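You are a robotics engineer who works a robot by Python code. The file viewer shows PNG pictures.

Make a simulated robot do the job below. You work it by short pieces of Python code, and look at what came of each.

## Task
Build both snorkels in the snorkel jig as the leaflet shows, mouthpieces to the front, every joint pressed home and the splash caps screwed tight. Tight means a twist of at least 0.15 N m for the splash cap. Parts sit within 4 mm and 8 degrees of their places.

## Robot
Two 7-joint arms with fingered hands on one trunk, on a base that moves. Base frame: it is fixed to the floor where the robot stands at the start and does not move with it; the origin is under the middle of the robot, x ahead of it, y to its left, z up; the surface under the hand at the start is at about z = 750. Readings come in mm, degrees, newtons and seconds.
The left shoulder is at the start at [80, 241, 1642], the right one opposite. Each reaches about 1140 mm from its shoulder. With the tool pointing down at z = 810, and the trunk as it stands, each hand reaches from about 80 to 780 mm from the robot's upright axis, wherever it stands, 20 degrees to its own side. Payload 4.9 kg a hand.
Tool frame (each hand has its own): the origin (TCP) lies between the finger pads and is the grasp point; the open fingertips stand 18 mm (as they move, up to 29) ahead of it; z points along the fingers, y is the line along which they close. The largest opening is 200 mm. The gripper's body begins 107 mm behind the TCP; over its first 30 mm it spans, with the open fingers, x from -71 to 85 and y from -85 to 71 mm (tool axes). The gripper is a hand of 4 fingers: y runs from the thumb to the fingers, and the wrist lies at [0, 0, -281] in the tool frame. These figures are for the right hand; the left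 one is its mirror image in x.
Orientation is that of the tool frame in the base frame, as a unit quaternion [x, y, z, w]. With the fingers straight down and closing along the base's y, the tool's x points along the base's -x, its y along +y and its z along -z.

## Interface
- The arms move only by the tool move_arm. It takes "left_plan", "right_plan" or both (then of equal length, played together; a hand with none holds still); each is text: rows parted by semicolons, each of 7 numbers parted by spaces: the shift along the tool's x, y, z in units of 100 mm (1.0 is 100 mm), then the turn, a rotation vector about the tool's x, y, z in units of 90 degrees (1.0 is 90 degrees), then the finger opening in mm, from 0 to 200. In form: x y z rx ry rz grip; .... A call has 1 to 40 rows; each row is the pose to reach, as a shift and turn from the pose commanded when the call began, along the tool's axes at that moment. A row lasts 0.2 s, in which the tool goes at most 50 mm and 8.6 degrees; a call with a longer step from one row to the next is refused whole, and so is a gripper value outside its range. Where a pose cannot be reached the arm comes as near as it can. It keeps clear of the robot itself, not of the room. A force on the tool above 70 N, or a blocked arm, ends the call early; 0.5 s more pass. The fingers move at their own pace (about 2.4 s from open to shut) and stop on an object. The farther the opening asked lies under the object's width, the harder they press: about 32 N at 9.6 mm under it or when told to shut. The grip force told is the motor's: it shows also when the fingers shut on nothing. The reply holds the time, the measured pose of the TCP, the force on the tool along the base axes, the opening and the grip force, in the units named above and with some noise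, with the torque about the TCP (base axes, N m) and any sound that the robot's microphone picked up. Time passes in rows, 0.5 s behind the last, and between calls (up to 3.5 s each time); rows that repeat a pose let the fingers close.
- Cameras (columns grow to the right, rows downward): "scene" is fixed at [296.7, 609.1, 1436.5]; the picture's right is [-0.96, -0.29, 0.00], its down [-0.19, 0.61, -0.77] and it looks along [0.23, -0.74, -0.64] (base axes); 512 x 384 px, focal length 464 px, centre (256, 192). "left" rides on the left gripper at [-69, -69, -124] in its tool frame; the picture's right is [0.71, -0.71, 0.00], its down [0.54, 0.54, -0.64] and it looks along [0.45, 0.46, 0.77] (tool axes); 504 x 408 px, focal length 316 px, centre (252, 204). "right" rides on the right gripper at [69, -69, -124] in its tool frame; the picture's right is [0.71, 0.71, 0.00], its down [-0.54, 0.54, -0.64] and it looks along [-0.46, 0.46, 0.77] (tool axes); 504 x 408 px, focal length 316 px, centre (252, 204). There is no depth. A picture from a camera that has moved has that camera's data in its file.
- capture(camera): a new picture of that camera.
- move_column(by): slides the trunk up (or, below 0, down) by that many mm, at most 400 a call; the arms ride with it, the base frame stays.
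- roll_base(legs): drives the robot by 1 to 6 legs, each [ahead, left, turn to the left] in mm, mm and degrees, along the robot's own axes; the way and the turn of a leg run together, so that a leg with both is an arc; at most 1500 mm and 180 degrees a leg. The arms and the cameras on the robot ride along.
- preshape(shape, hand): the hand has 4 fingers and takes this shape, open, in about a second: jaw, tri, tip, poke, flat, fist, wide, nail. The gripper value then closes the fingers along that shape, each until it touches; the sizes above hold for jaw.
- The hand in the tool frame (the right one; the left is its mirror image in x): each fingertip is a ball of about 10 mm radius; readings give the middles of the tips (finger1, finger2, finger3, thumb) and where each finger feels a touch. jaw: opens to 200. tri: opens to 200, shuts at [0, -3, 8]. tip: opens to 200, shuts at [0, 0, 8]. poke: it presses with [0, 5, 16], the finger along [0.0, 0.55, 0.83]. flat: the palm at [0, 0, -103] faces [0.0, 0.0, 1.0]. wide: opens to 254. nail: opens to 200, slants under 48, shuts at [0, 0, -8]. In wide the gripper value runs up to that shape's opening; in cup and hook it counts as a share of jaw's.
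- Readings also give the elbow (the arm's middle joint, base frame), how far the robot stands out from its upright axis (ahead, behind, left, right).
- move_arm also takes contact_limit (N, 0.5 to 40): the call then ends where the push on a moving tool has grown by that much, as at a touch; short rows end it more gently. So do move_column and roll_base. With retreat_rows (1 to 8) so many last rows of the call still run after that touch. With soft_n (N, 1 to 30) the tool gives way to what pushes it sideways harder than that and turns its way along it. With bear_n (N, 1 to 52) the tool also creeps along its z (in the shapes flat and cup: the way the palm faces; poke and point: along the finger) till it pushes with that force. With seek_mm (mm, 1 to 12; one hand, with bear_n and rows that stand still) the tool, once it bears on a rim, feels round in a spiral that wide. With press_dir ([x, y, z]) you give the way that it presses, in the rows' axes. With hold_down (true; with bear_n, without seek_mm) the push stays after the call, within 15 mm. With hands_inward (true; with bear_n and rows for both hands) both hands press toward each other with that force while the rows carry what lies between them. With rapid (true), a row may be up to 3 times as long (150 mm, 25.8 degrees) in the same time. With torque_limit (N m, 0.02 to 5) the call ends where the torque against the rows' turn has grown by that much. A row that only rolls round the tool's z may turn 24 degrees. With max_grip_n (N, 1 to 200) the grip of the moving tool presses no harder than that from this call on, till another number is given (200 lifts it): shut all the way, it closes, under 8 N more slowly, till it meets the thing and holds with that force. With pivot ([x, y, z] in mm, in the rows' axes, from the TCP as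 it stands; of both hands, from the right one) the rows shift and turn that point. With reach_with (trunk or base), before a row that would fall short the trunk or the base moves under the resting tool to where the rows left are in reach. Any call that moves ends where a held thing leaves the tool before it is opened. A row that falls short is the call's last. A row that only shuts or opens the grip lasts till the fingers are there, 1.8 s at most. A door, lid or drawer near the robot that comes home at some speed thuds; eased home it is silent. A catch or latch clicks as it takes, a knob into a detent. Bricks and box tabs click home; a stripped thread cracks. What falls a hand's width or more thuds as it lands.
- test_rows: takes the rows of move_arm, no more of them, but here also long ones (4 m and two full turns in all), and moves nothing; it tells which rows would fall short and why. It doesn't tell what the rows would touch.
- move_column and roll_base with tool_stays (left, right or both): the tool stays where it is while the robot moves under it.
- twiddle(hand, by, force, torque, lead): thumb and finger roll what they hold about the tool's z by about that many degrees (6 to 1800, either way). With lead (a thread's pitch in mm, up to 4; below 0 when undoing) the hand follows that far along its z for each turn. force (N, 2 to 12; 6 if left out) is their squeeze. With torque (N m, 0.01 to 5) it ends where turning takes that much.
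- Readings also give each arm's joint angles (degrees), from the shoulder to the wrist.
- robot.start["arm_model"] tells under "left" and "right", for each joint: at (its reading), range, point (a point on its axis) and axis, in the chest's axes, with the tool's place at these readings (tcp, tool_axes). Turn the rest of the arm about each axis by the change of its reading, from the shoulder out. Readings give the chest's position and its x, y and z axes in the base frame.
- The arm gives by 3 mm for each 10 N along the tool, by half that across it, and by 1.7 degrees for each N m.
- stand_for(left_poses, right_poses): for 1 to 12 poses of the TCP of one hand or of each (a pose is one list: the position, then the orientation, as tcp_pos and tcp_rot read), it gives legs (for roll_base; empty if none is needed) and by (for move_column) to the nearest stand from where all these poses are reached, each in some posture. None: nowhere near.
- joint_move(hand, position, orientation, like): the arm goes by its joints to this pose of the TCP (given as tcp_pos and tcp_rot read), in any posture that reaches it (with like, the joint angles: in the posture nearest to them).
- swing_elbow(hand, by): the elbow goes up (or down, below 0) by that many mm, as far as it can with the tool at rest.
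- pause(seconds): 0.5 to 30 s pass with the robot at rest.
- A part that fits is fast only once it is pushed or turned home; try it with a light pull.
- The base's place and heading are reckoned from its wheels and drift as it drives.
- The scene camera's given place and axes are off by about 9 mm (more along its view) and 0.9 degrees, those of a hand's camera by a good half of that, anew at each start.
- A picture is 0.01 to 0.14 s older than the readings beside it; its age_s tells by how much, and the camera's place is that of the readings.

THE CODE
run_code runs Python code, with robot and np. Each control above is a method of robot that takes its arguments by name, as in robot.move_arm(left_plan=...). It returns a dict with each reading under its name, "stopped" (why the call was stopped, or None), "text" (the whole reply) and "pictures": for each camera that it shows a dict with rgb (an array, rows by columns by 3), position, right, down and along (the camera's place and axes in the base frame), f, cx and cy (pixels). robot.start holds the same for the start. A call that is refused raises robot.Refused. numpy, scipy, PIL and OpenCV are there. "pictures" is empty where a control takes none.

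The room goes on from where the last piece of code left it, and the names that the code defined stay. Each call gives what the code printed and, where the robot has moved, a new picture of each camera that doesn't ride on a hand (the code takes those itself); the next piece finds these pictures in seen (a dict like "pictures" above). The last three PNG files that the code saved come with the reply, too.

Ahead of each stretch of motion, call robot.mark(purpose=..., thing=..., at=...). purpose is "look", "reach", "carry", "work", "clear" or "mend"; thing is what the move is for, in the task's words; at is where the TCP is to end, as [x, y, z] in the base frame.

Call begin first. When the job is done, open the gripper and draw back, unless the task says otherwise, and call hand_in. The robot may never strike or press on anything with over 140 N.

Request:
begin()

```text
The code runs in /workdir/runs/start0.
t: 0.0
left_tcp_pos: [656.3, 174.1, 1082.6]
left_tcp_rot: [0.001, 1.0, 0.0, -0.001]
left_force: [-0.3, -0.4, 0.1]
left_ft_torque: [0.0, 0.0, 0.02]
left_gripper_width: 199.7
left_grasp_force: 0.1
left_shape: jaw
left_fingertips: [[-110.1, 0.0, 8.7], [-0.4, 110.8, 8.6], [110.6, -0.7, 8.3], [-0.4, -110.7, 7.3]]
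left_joint angles: [-7.9, 18.6, 1.6, 95.9, -0.6, -114.3, 96.2]
left_elbow: [257.1, 218.2, 1234.3]
right_tcp_pos: [526.8, -360.6, 975.8]
right_tcp_rot: [0.0, 1.0, 0.0, -0.001]
right_force: [-0.2, 0.4, 0.7]
right_ft_torque: [-0.01, -0.01, -0.01]
right_gripper_width: 199.6
right_grasp_force: 0.0
right_shape: jaw
right_fingertips: [[108.9, -0.2, 8.3], [0.2, 108.8, 8.3], [-109.3, -0.1, 8.0], [0.5, -110.5, 7.5]]
right_joint angles: [2.6, 0.8, 12.8, 103.6, -0.2, -104.3, -105.4]
right_elbow: [125.2, -252.9, 1196.7]
trunk travel left (down, up): [-660.0, 180.0]
robot x, y, heading: [-1.8, 3.6, -0.0]
stands out: [776.0, 300.0, 328.0, 483.0]
chest position: [6.3, -0.9, 1641.5]
chest axes: [[1.0, 0.0, -0.0034], [0.0, 1.0, 0.0005], [0.0034, -0.0005, 1.0]]
at 0 s; pictures: scene
```

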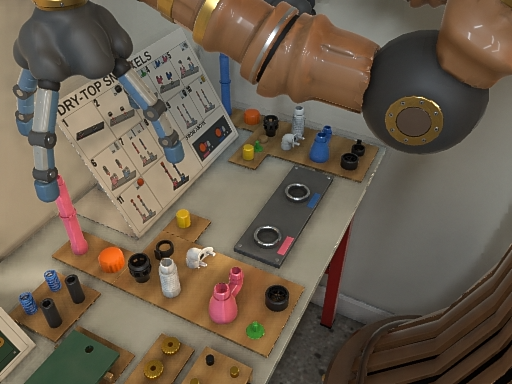

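```python
from PIL import Image
import cv2, json
print({k:v for k,v in robot.start.items() if k not in('pictures',)})
for c in ['scene','left','right']:
    r=robot.capture(c)
    p=r['pictures'][c]
    print(c,{k:v for k,v in p.items() if k!='rgb'})
    im=Image.fromarray(p['rgb'])
    im.resize((im.width*3,im.height*3),Image.LANCZOS).save(f'{c}.png')
```

```text
{'stopped': None, 'text': 't: 0.0\nleft_tcp_pos: [656.3, 174.1, 1082.6]\nleft_tcp_rot: [0.001, 1.0, 0.0, -0.001]\nleft_force: [-0.3, -0.4, 0.1]\nleft_ft_torque: [0.0, 0.0, 0.02]\nleft_gripper_width: 199.7\nleft_grasp_force: 0.1\nleft_shape: jaw\nleft_fingertips: [[-110.1, 0.0, 8.7], [-0.4, 110.8, 8.6], [110.6, -0.7, 8.3], [-0.4, -110.7, 7.3]]\nleft_joint angles: [-7.9, 18.6, 1.6, 95.9, -0.6, -114.3, 96.2]\nleft_elbow: [257.1, 218.2, 1234.3]\nright_tcp_pos: [526.8, -360.6, 975.8]\nright_tcp_rot: [0.0, 1.0, 0.0, -0.001]\nright_force: [-0.2, 0.4, 0.7]\nright_ft_torque: [-0.01, -0.01, -0.01]\nright_gripper_width: 199.6\nright_grasp_force: 0.0\nright_shape: jaw\nright_fingertips: [[108.9, -0.2, 8.3], [0.2, 108.8, 8.3], [-109.3, -0.1, 8.0], [0.5, -110.5, 7.5]]\nright_joint angles: [2.6, 0.8, 12.8, 103.6, -0.2, -104.3, -105.4]\nright_elbow: [125.2, -252.9, 1196.7]\ntrunk travel left (down, up): [-660.0, 180.0]\nrobot x, y, heading: [-1.8, 3.6, -0.0]\nstands out: [776.0, 300.0, 328.0, 483.0]\nchest position: [6.3, -0.9, 1641.5]\nchest axes: [[1.0, 0.0, -0.0034], [0.0, 1.0, 0.0005], [0.0034, -0.0005, 1.0]]', 't': 0.0, 'left_tcp_pos': [656.3, 174.1, 1082.6], 'left_tcp_rot': [0.001, 1.0, 0.0, -0.001], 'left_force': [-0.3, -0.4, 0.1], 'left_ft_torque': [0.0, 0.0, 0.02], 'left_gripper_width': 199.7, 'left_grasp_force': 0.1, 'left_shape': 'jaw', 'left_fingertips': [[-110.1, 0.0, 8.7], [-0.4, 110.8, 8.6], [110.6, -0.7, 8.3],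 [-0.4, -110.7, 7.3]], 'left_joint angles': [-7.9, 18.6, 1.6, 95.9, -0.6, -114.3, 96.2], 'left_elbow': [257.1, 218.2, 1234.3], 'right_tcp_pos': [526.8, -360.6, 975.8], 'right_tcp_rot': [0.0, 1.0, 0.0, -0.001], 'right_force': [-0.2, 0.4, 0.7], 'right_ft_torque': [-0.01, -0.01, -0.01], 'right_gripper_width': 199.6, 'right_grasp_force': 0.0, 'right_shape': 'jaw', 'right_fingertips': [[108.9, -0.2, 8.3], [0.2, 108.8, 8.3], [-109.3, -0.1, 8.0], [0.5, -110.5, 7.5]], 'right_joint angles': [2.6, 0.8, 12.8, 103.6, -0.2, -104.3, -105.4], 'right_elbow': [125.2, -252.9, 1196.7], 'trunk travel left (down, up)': [-660.0, 180.0], 'robot x, y, heading': [-1.8, 3.6, -0.0], 'stands out': [776.0, 300.0, 328.0, 483.0], 'chest position': [6.3, -0.9, 1641.5], 'chest axes': [[1.0, 0.0, -0.0034], [0.0, 1.0, 0.0005], [0.0034, -0.0005, 1.0]], 'arm_model': {'left': {'at': [-7.91, 18.57, 1.57, 95.87, -0.56, -114.29, 96.18], 'range': [[-107.0, 107.0], [-66.0, 124.0], [-147.0, 147.0], [2.0, 147.0], [-164.0, 164.0], [-115.0, 115.0], [-172.0, 172.0]], 'point': [[74.0, 241.9, 110.6], [74.3, 241.8, 0.3], [117.1, 235.9, -126.7], [255.8, 217.7, -409.8], [392.3, 202.5, -392.4], [646.0, 175.1, -275.4], [646.4, 175.0, -345.4]], 'axis': [[-0.0034, 0.0005, 1.0], [-0.1375, -0.9905, 0.0], [-0.3187, 0.0443, 0.9468], [-0.1117, -0.9937, 0.0089], [-0.9037, 0.0979, -0.4167], [-0.1076, -0.9942, 0.0], [-0.0058, 0.0006, 1.0]], 'slides': [False, False, False, False, False, False, False], 'tcp': [647.6, 174.9, -556.1], 'tool_axes': [[-1.0, 0.0, -0.0058], [0.0, 1.0, -0.0006], [0.0058, -0.0006, -1.0]]}, 'right': {'at': [2.56, 0.85, 12.82, 103.59, -0.16, -104.28, -105.42], 'range': [[-107.0, 107.0], [-66.0, 124.0], [-147.0, 147.0], [2.0, 147.0], [-164.0, 164.0], [-115.0, 115.0], [-172.0, 172.0]], 'point': [[74.0, -240.0, 110.8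], [74.3, -240.1, 0.5], [76.8, -240.2, -133.6], [122.4, -251.6, -445.9], [255.7, -288.2, -452.6], [517.5, -360.5, -381.8], [518.0, -360.6, -451.8]], 'axis': [[0.0034, -0.0005, -1.0], [-0.0447, -0.999, 0.0004], [0.0182, -0.0012, -0.9998], [-0.2652, -0.9642, -0.0037], [0.9328, -0.2575, 0.2522], [-0.2659, -0.964, -0.0009], [0.0059, -0.0007, -1.0]], 'slides': [False, False, False, False, False, False, False], 'tcp': [519.2, -360.7, -662.5], 'tool_axes': [[-1.0, -0.0001, -0.0059], [-0.0001, 1.0, -0.0007], [0.0059, -0.0007, -1.0]]}}}
Traceback (most recent call last):
  File "code1", line 6, in <module>
    r=robot.capture(c)
TypeError: Robot.__getattr__.<locals>.call() takes 0 positional arguments but 1 was given
at 0 s; pictures: none, as the robot has not moved
```

```python
def cap(c,scale=3,name=None):
    r=robot.capture(camera=c)
    p=r['pictures'][c]
    im=Image.fromarray(p['rgb'])
    im.resize((im.width*scale,im.height*scale),Image.LANCZOS).save(f'{name or c}.png')
    return p
P0={}
for c in ['scene','left','right']:
    p=cap(c);P0[c]=p
    print(c,{k:v for k,v in p.items() if k!='rgb'})
```

```text
scene {'position': array([ 296.7,  609.1, 1436.5]), 'right': array([-0.9558, -0.294 ,  0.    ]), 'down': array([-0.1876,  0.6099, -0.77  ]), 'along': array([ 0.2264, -0.7359, -0.6381]), 'f': 463.7, 'cx': 256.0, 'cy': 192.0, 'age_s': 0.046}
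left {'position': array([ 725.7,  104.9, 1204.7]), 'right': array([-7.056e-01, -7.086e-01,  4.000e-04]), 'down': array([-0.5418,  0.54  ,  0.6441]), 'along': array([-0.4567,  0.4543, -0.7649]), 'f': 315.9, 'cx': 252.0, 'cy': 204.0, 'age_s': 0.029}
right {'position': array([ 455.9, -430.8, 1100.7]), 'right': array([-0.7087,  0.7055,  0.0016]), 'down': array([0.5411, 0.542 , 0.6431]), 'along': array([ 0.4529,  0.4566, -0.7658]), 'f': 315.9, 'cx': 252.0, 'cy': 204.0, 'age_s': 0.034}
at 0 s; pictures: scene.png, left.png, right.png
```

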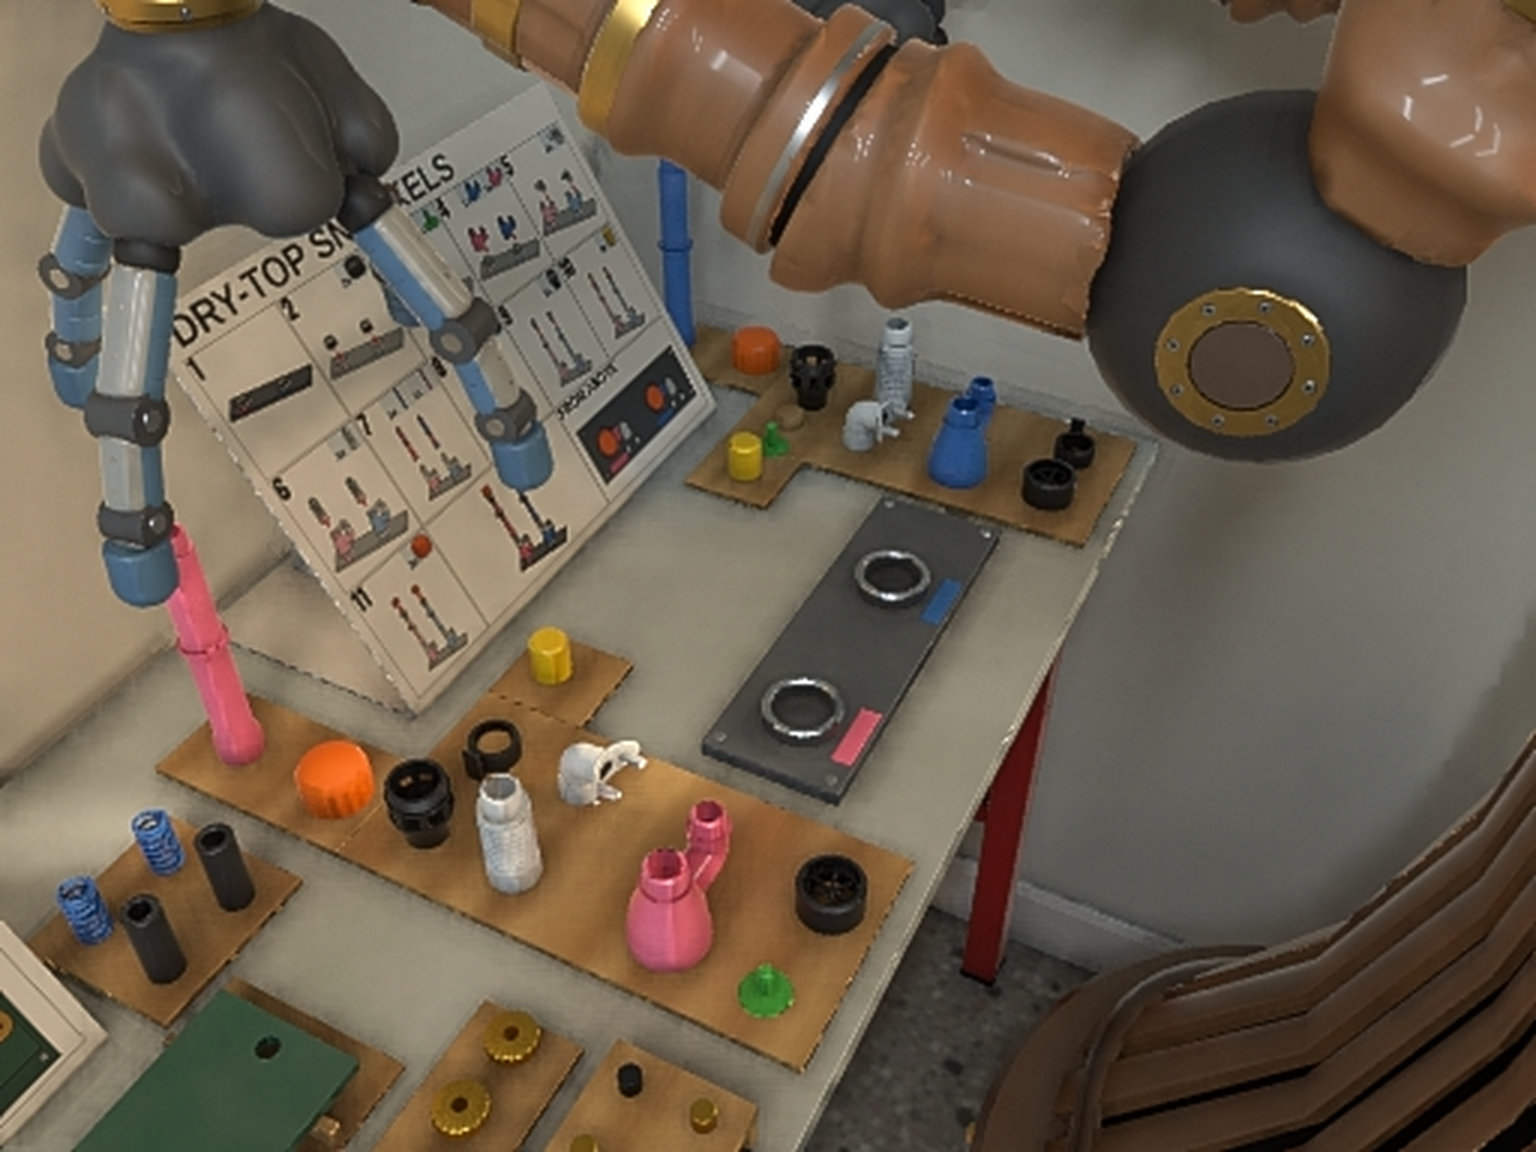

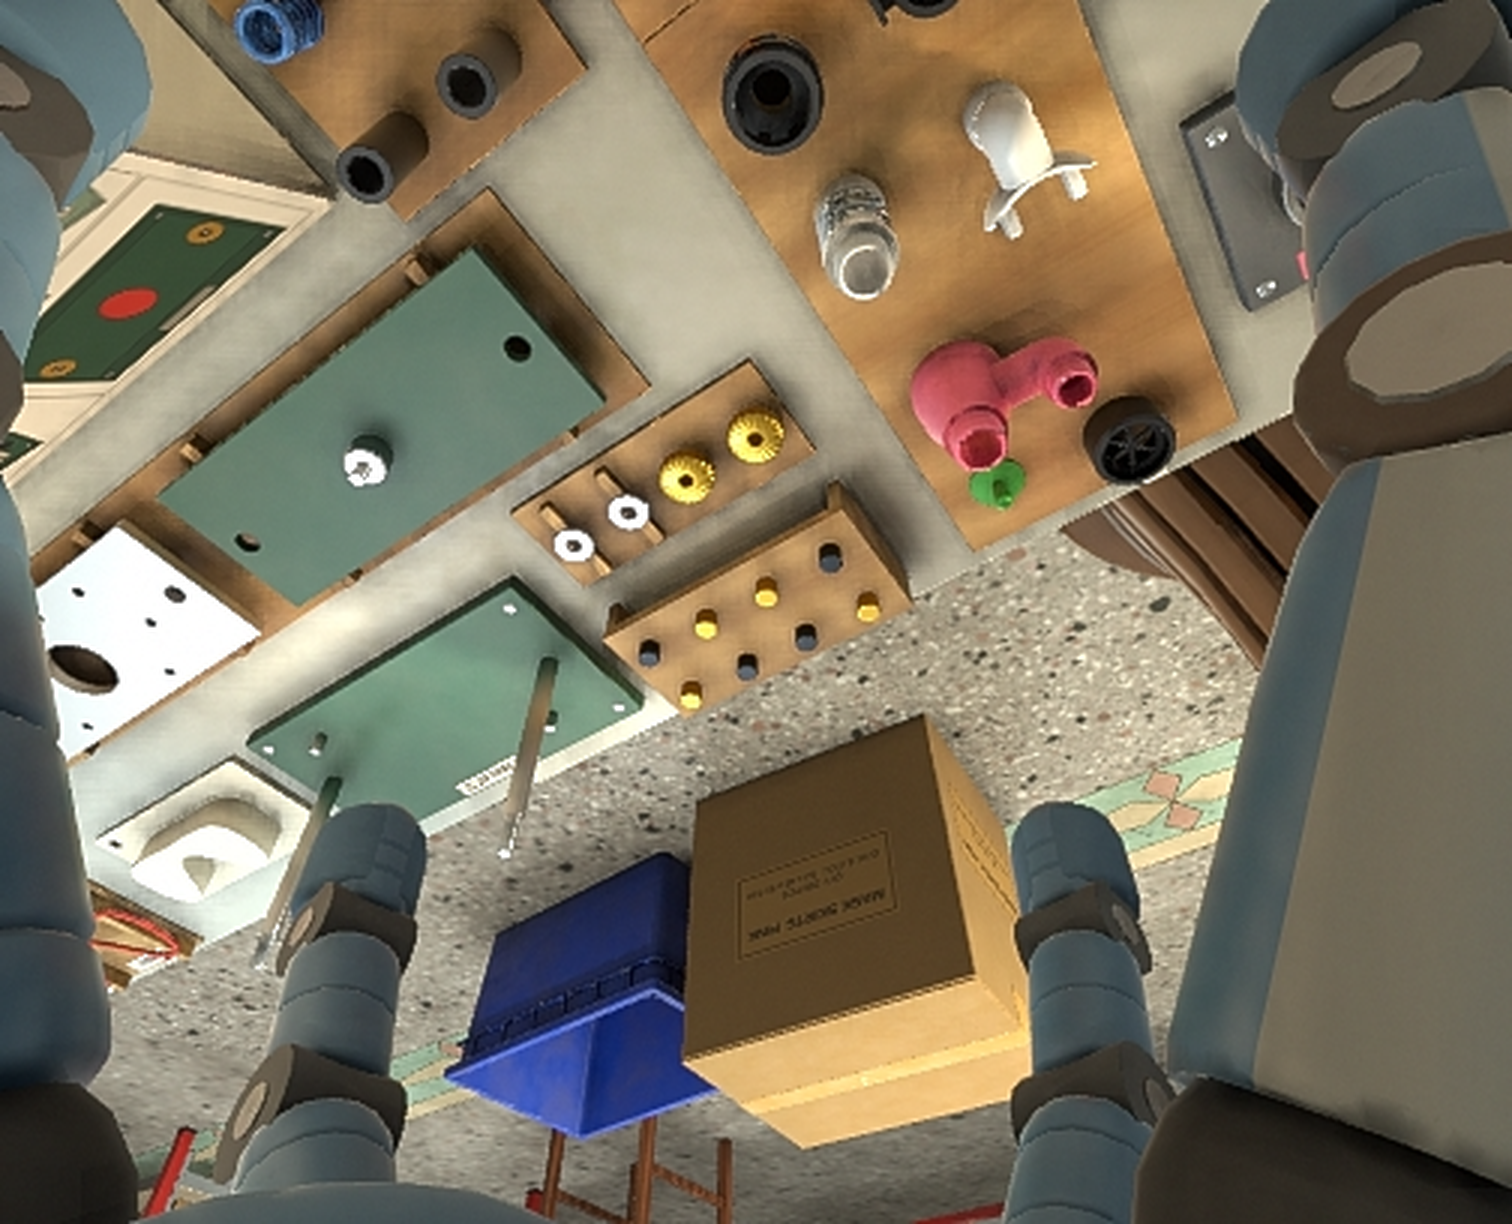

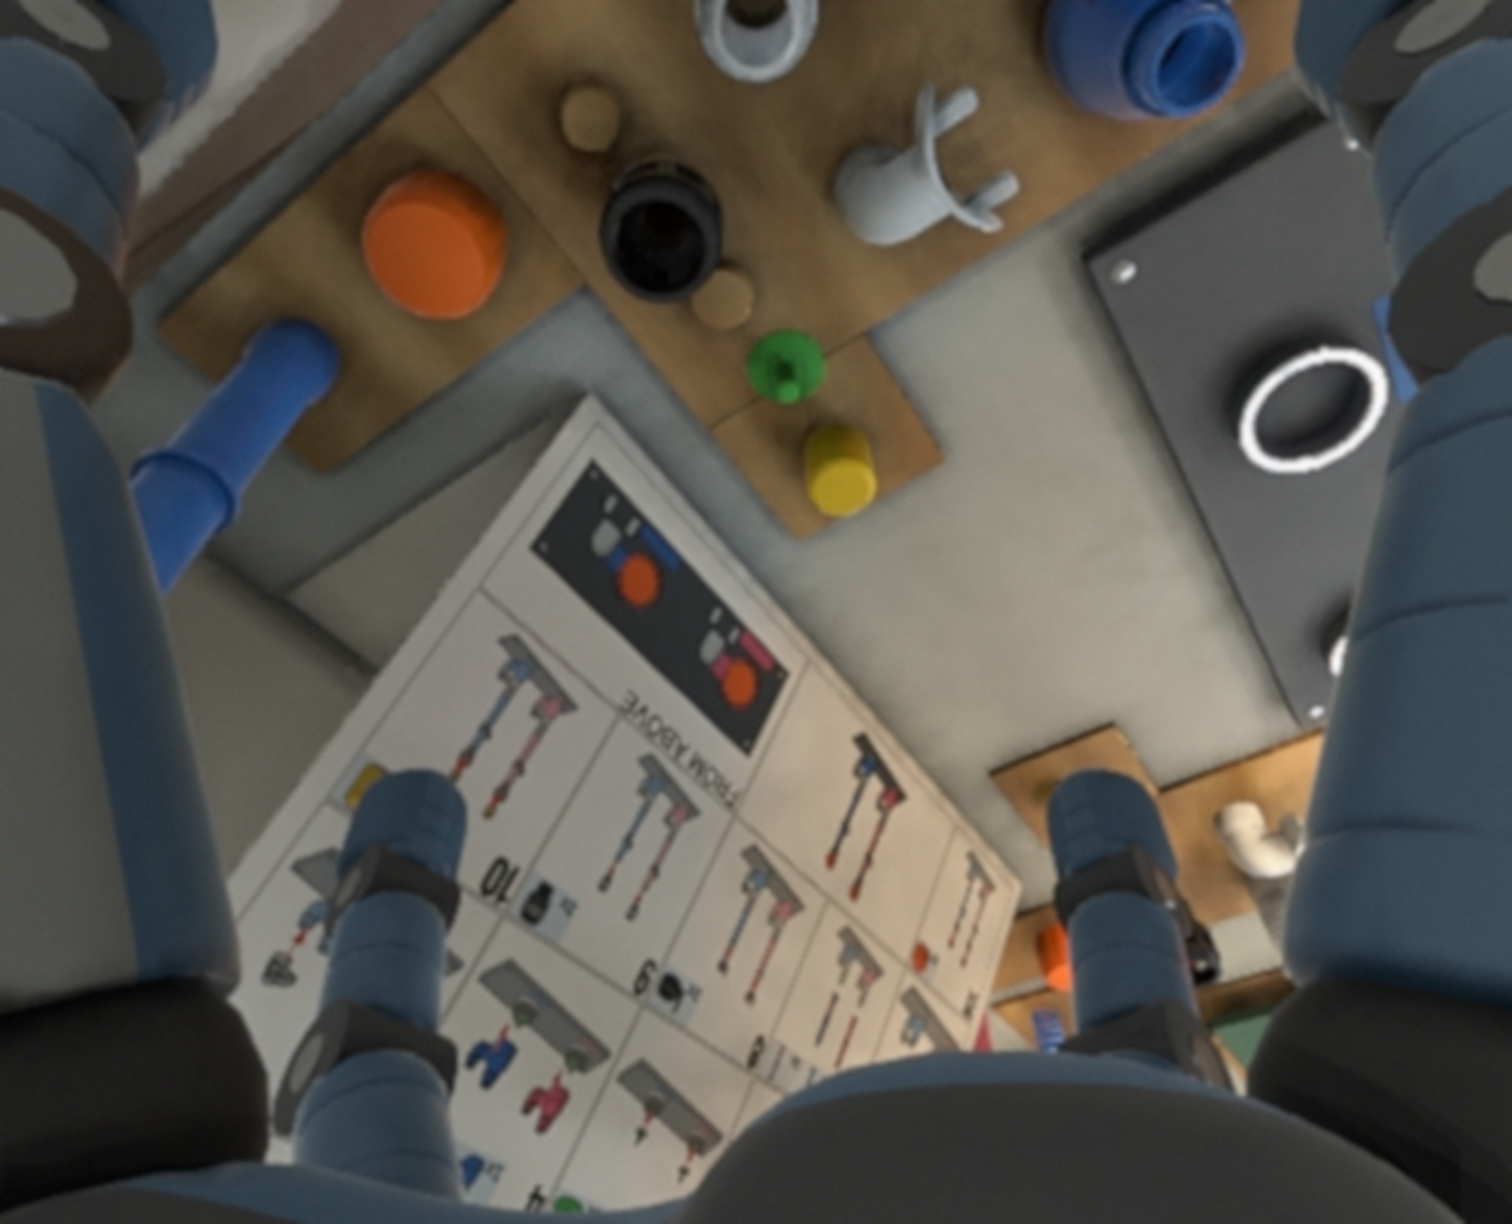

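```python
def avg(c,n=8):
    ps=[robot.capture(camera=c)['pictures'][c] for i in range(n)]
    p=dict(ps[0]); p['rgb']=np.mean([q['rgb'].astype(float) for q in ps],0)
    for k in ['position','right','down','along']:
        p[k]=np.mean([q[k] for q in ps],0)
    return p
def crop(p,x0,y0,x1,y1,s=8,name='crop',grid=False,gain=1.0,gam=1.0):
    a=np.clip(255*(np.clip(p['rgb']*gain,0,255)/255)**gam,0,255).astype(np.float32)
    M=np.array([[s,0,-(x0)*s+ (s-1)/2],[0,s,-(y0)*s+(s-1)/2]],float)
    o=cv2.warpAffine(a,M,(int((x1-x0)*s),int((y1-y0)*s)),flags=cv2.INTER_CUBIC)
    o=np.clip(o,0,255).astype(np.uint8)
    if grid:
        st=10 if s>=5 else 20
        for x in range(int(np.ceil(x0/st))*st,x1,st):
            X=int((x-x0)*s); cv2.line(o,(X,0),(X,8),(255,255,0),1); cv2.putText(o,str(x),(X+2,20),0,0.4,(255,255,0),1)
        for y in range(int(np.ceil(y0/st))*st,y1,st):
            Y=int((y-y0)*s); cv2.line(o,(0,Y),(8,Y),(255,255,0),1); cv2.putText(o,str(y),(10,Y+4),0,0.4,(255,255,0),1)
    Image.fromarray(o).save(name+'.png')
    return o
S0=avg('scene',12); L0=avg('left',8); R0=avg('right',8)
# rectify leaflet
src=np.float32([[160/3,327/3],[545/3,85/3],[718/3,408/3],[415/3,712/3]])
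dst=np.float32([[30,30],[1470,30],[1470,1130],[30,1130]])
H=cv2.getPerspectiveTransform(src,dst)
o=cv2.warpPerspective(S0['rgb'].astype(np.float32),H,(1500,1160),flags=cv2.INTER_CUBIC)
Image.fromarray(np.clip(o*1.3,0,255).astype(np.uint8)).save('leaf.png')
crop(S0,50,190,320,370,6,'c1',True)
crop(S0,210,40,400,280,6,'c2',True)
```

```text
at 0 s; pictures: leaf.png, c1.png, c2.png
```

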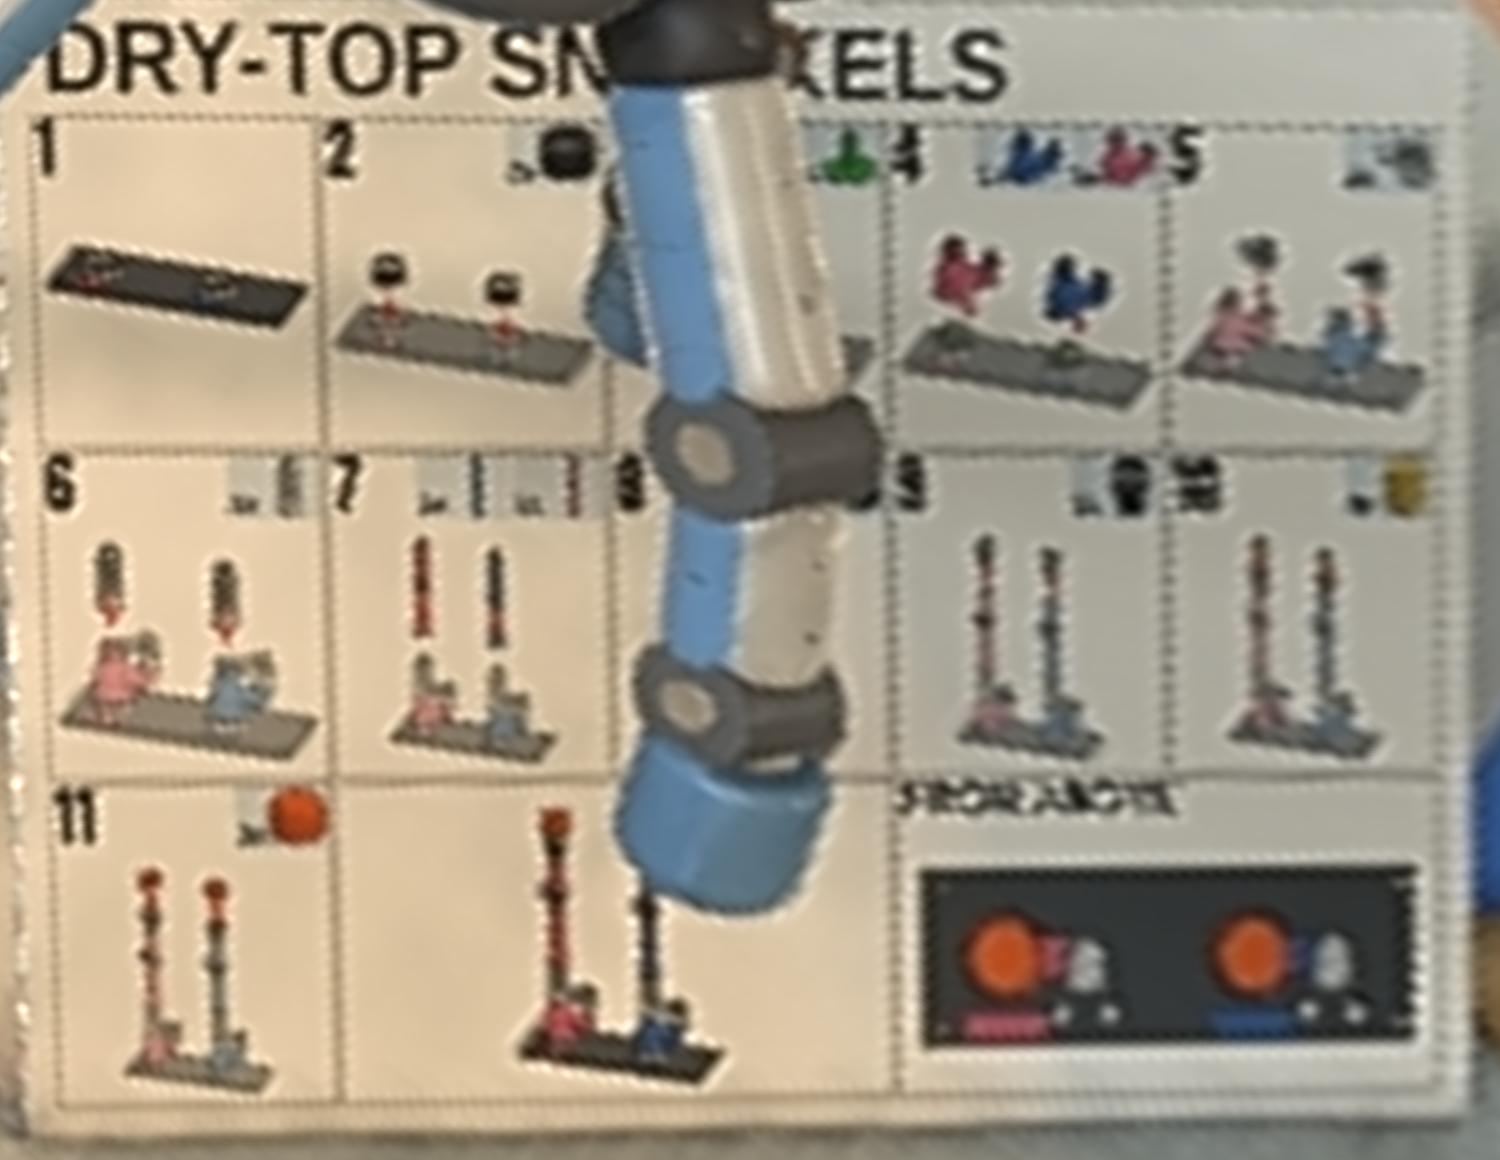

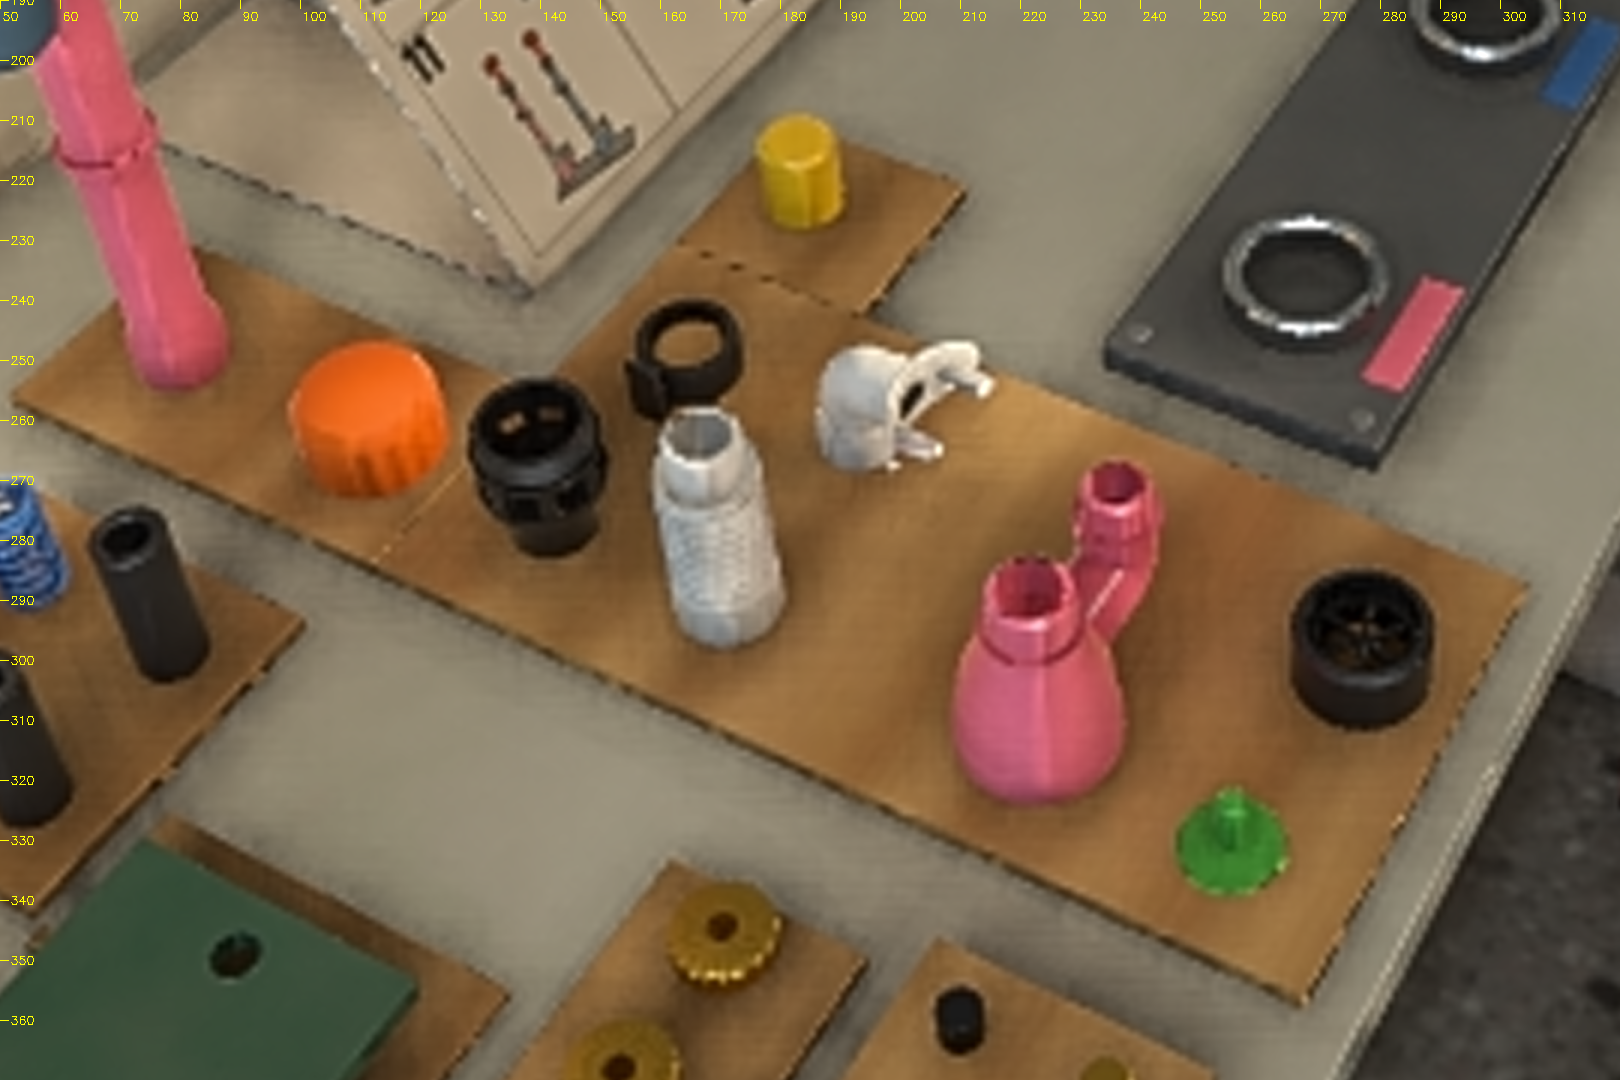

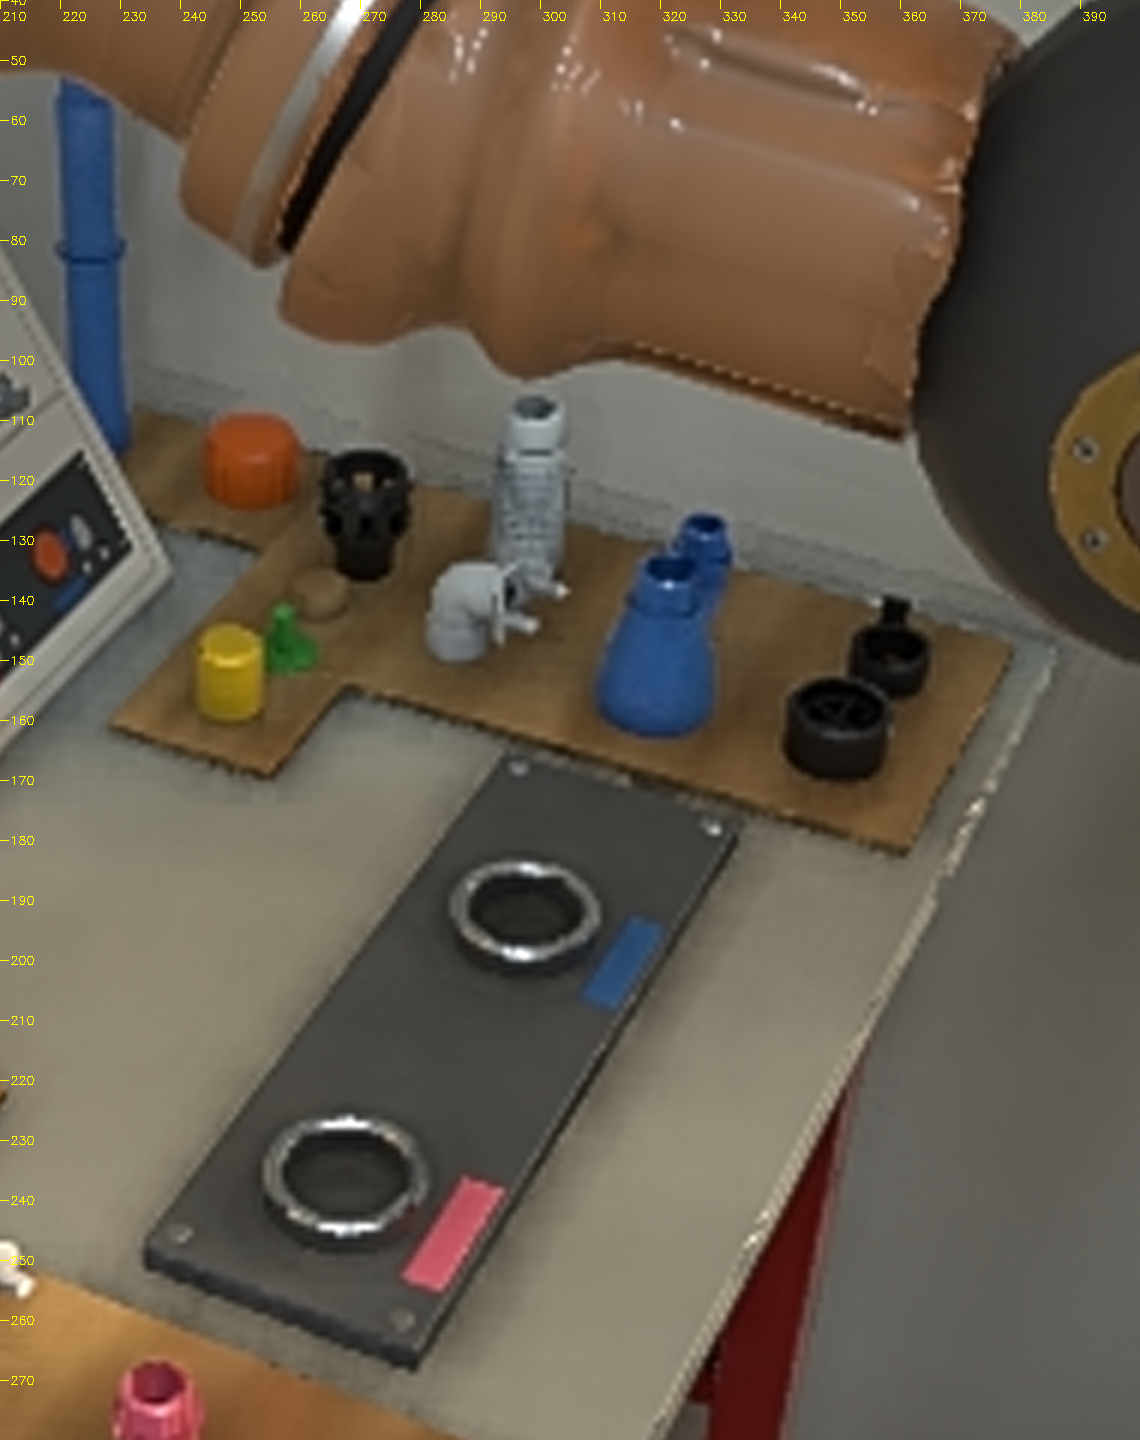

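```python
def ray(p,u,v):
    d=p['along']+(u-p['cx'])/p['f']*p['right']+(v-p['cy'])/p['f']*p['down']
    return np.array(p['position'],float),d/np.linalg.norm(d)
def onz(p,u,v,z):
    o,d=ray(p,u,v); return o+d*(z-o[2])/d[2]
def proj(p,X):
    X=np.asarray(X,float)-p['position']
    z=X@p['along']
    return np.stack([p['cx']+p['f']*(X@p['right'])/z,p['cy']+p['f']*(X@p['down'])/z],-1)
def tri(obs):
    A=np.zeros((3,3));b=np.zeros(3)
    for p,u,v in obs:
        o,d=ray(p,u,v);M=np.eye(3)-np.outer(d,d);A+=M;b+=M@o
    X=np.linalg.solve(A,b)
    return X,[np.round(proj(p,X)-[u,v],1) for p,u,v in obs]
np.set_printoptions(precision=1,suppress=True,linewidth=160)
def ortho(p,z,x0,x1,y0,y1,s=2,name='ortho',gain=1.0):
    xs=np.arange(x1,x0,-1/s); ys=np.arange(y1,y0,-1/s)
    X,Y=np.meshgrid(xs,ys,indexing='ij')
    uv=proj(p,np.stack([X,Y,np.full_like(X,z)],-1)).astype(np.float32)
    o=cv2.remap(p['rgb'].astype(np.float32),uv[...,0],uv[...,1],cv2.INTER_CUBIC)
    o=np.clip(o*gain,0,255).astype(np.uint8)
    st=50 if s<4 else 10
    for x in range(int(np.ceil(x0/st))*st,int(x1),st):
        r=int((x1-x)*s); cv2.line(o,(0,r),(12,r),(255,255,0),1); cv2.putText(o,str(x),(14,r+4),0,0.4,(255,255,0),1)
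    for y in range(int(np.ceil(y0/st))*st,int(y1),st):
        c=int((y1-y)*s); cv2.line(o,(c,0),(c,12),(255,255,0),1); cv2.putText(o,str(y),(c-10,24),0,0.4,(255,255,0),1)
    if name: Image.fromarray(o).save(name+'.png')
    return o
ortho(S0,753,250,850,-500,250,2,'o1');ortho(L0,753,250,850,-500,250,2,'o2');ortho(R0,753,250,850,-500,250,2,'o3');
```

```text
at 0 s; pictures: o1.png, o2.png, o3.png
```

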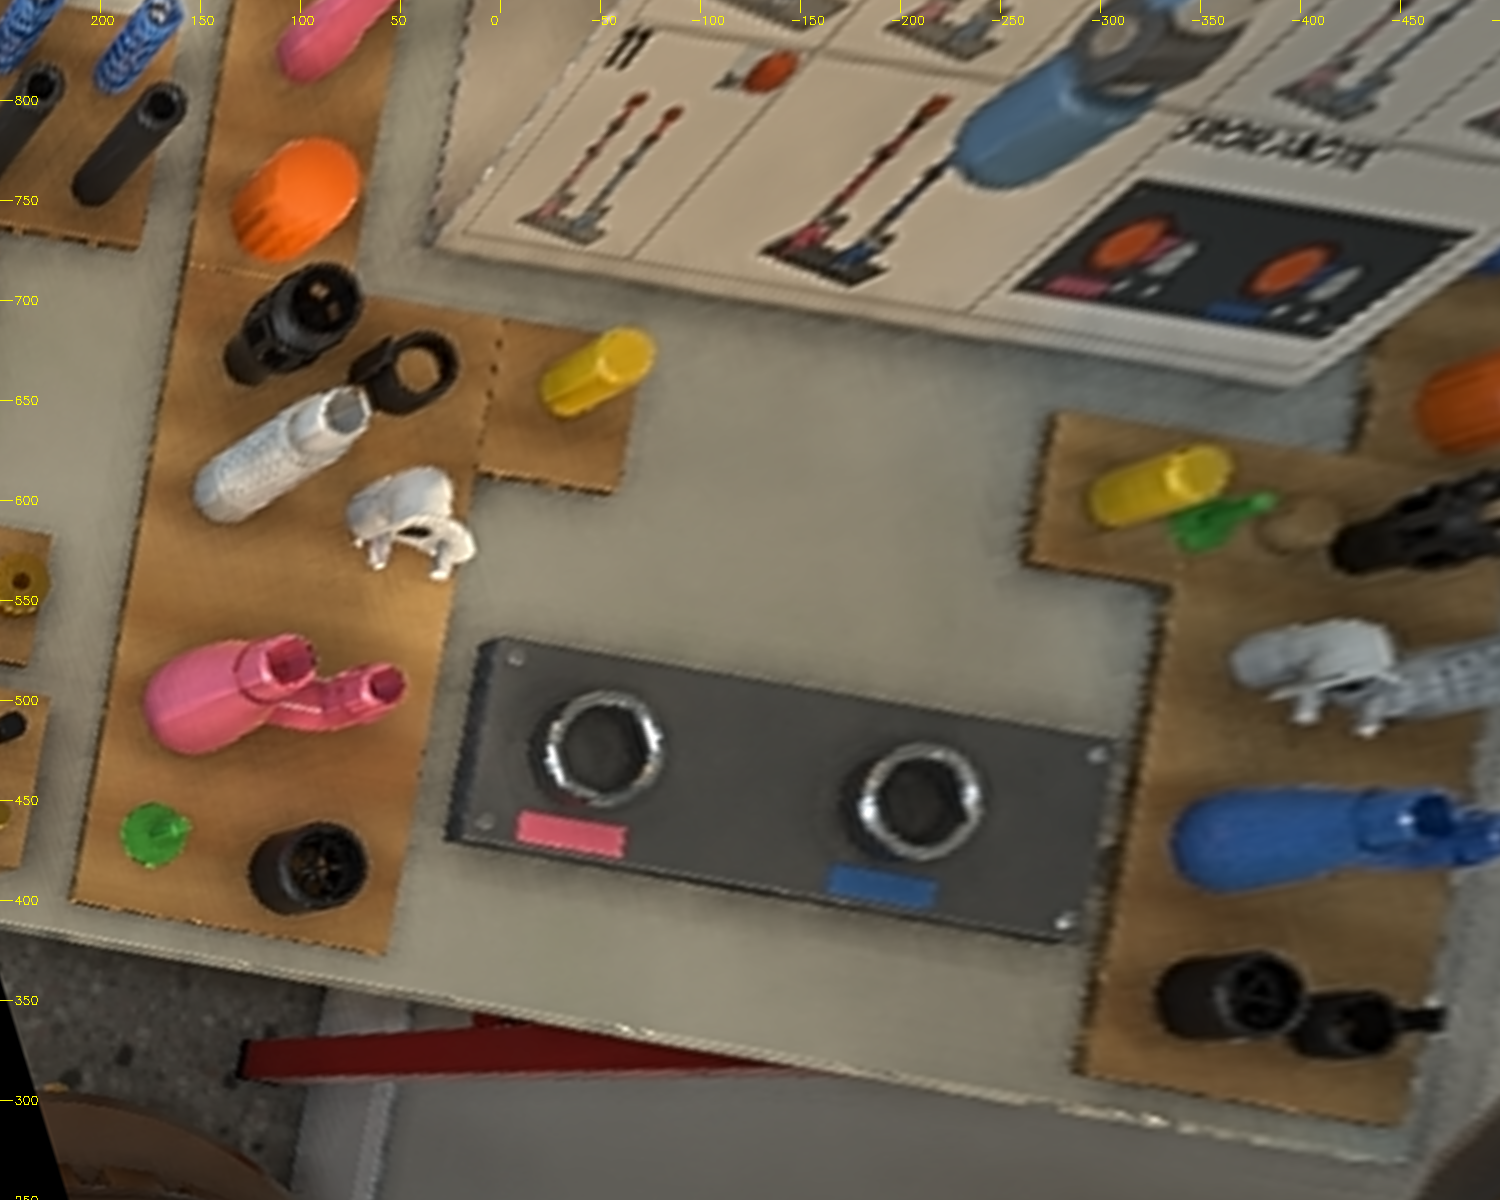

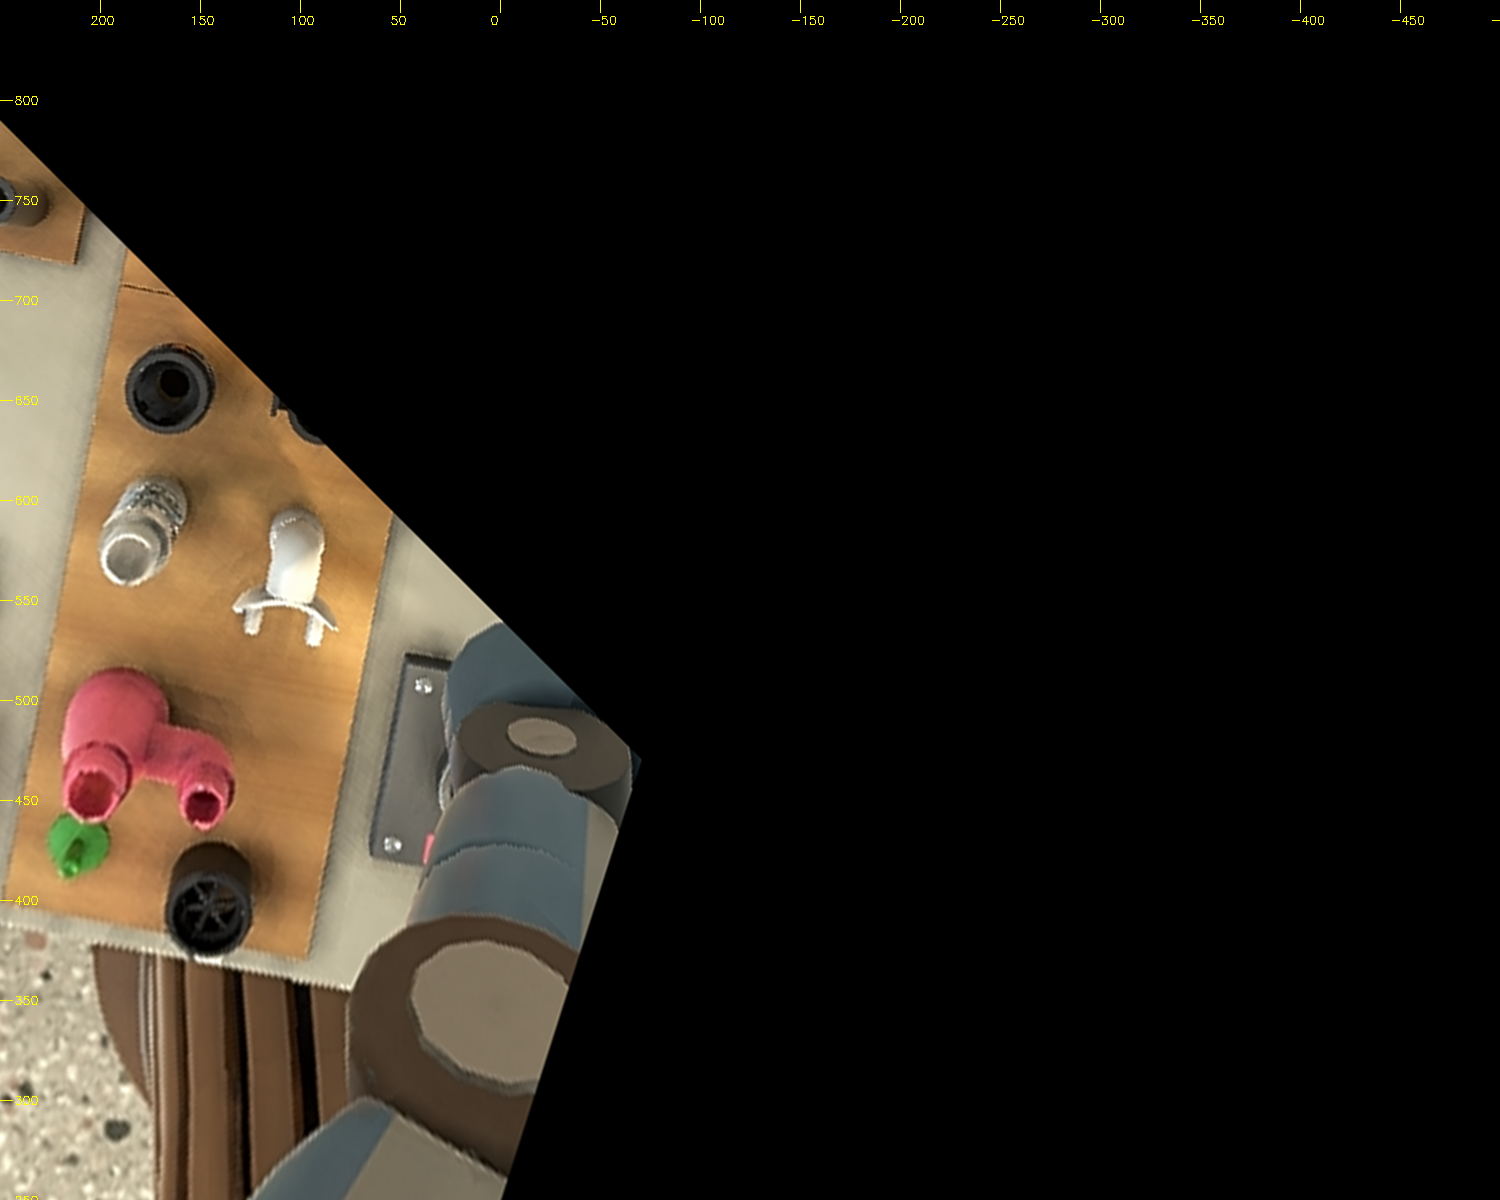

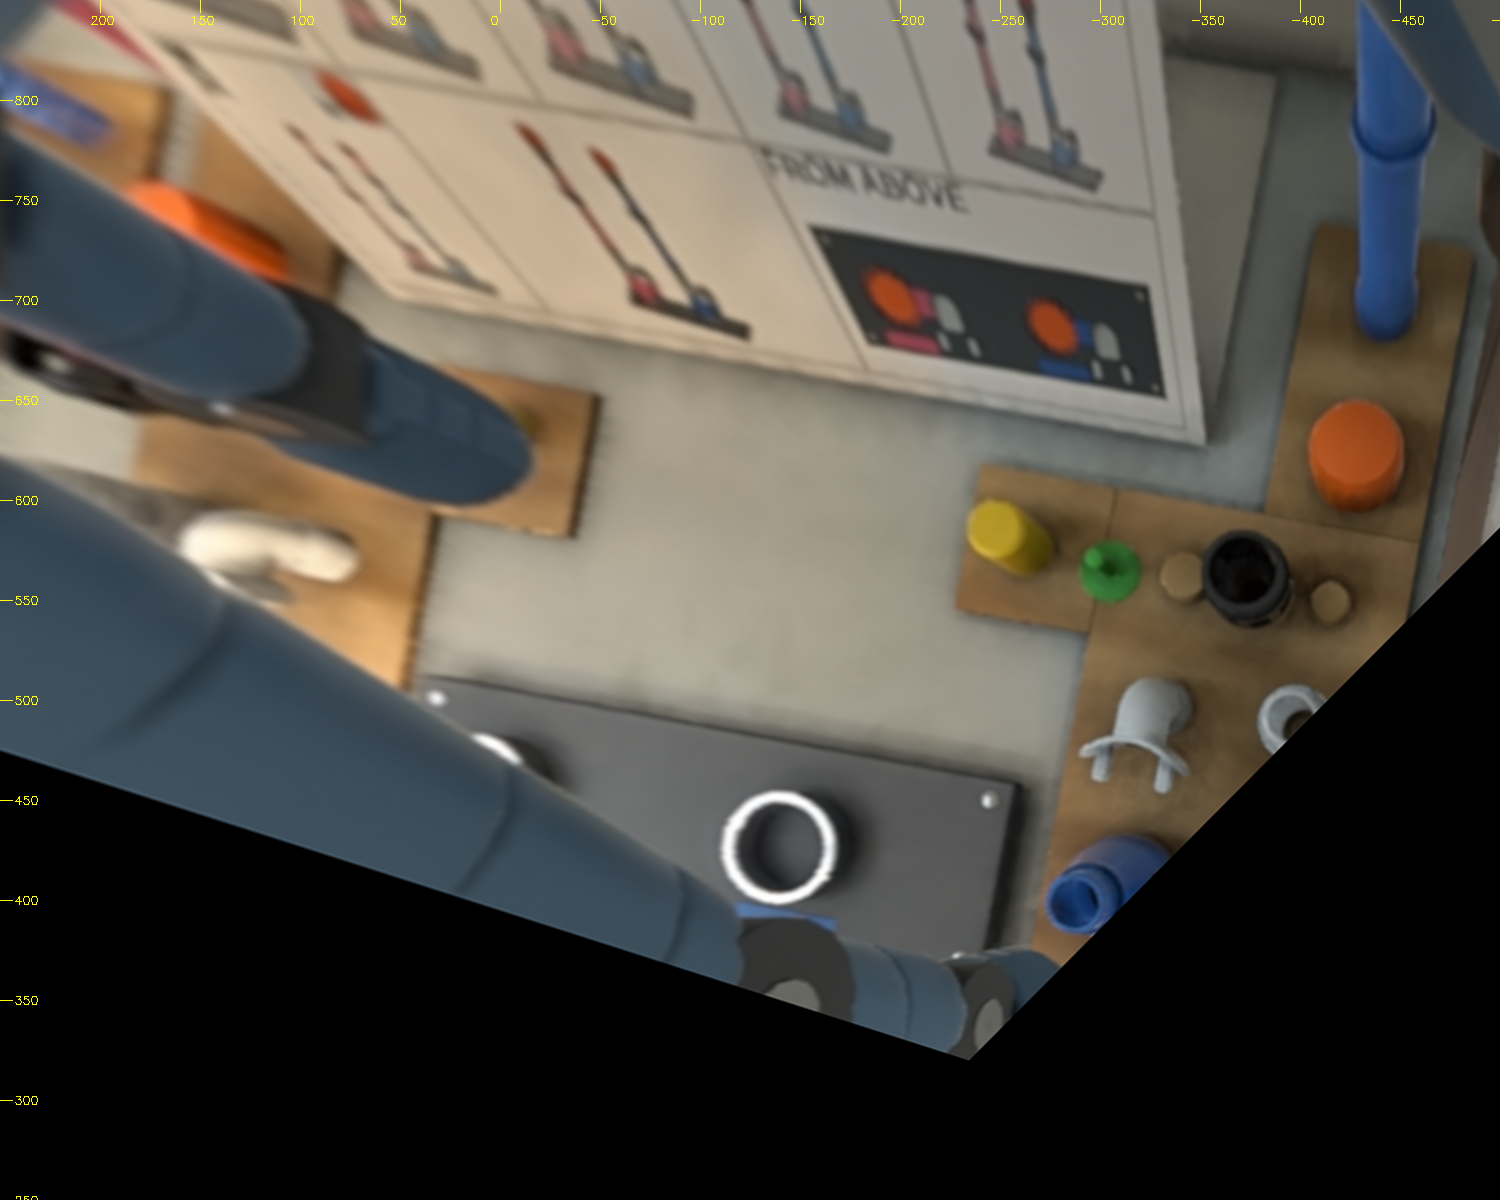

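```python
r=robot.capture(camera='left'); print(r.keys()); print(r['text'])
rs=[robot.capture(camera='left') for i in range(10)]
print(np.array([r['pictures']['left']['position'] for r in rs]))
np.set_printoptions(precision=4)
print(np.array([r['pictures']['left']['along'] for r in rs]))
np.set_printoptions(precision=1)
crop(L0,190,0,450,210,6,'c1',True)
crop(R0,40,0,300,200,6,'c2',True)
crop(R0,230,0,490,330,4,'c3',True)
```

```text
dict_keys(['stopped', 'text', 'taken', 'pictures'])
taken
[[ 725.7  104.9 1204.7]
 [ 725.7  104.9 1204.7]
 [ 725.7  104.9 1204.7]
 [ 725.7  104.9 1204.7]
 [ 725.7  104.9 1204.7]
 [ 725.7  104.9 1204.7]
 [ 725.7  104.9 1204.7]
 [ 725.7  104.9 1204.7]
 [ 725.7  104.9 1204.7]
 [ 725.7  104.9 1204.7]]
[[-0.4567  0.4543 -0.7649]
 [-0.4567  0.4543 -0.7649]
 [-0.4567  0.4543 -0.7649]
 [-0.4567  0.4543 -0.7649]
 [-0.4567  0.4543 -0.7649]
 [-0.4567  0.4543 -0.7649]
 [-0.4567  0.4543 -0.7649]
 [-0.4567  0.4543 -0.7649]
 [-0.4567  0.4543 -0.7649]
 [-0.4567  0.4543 -0.7649]]
at 0 s; pictures: c1.png, c2.png, c3.png
```

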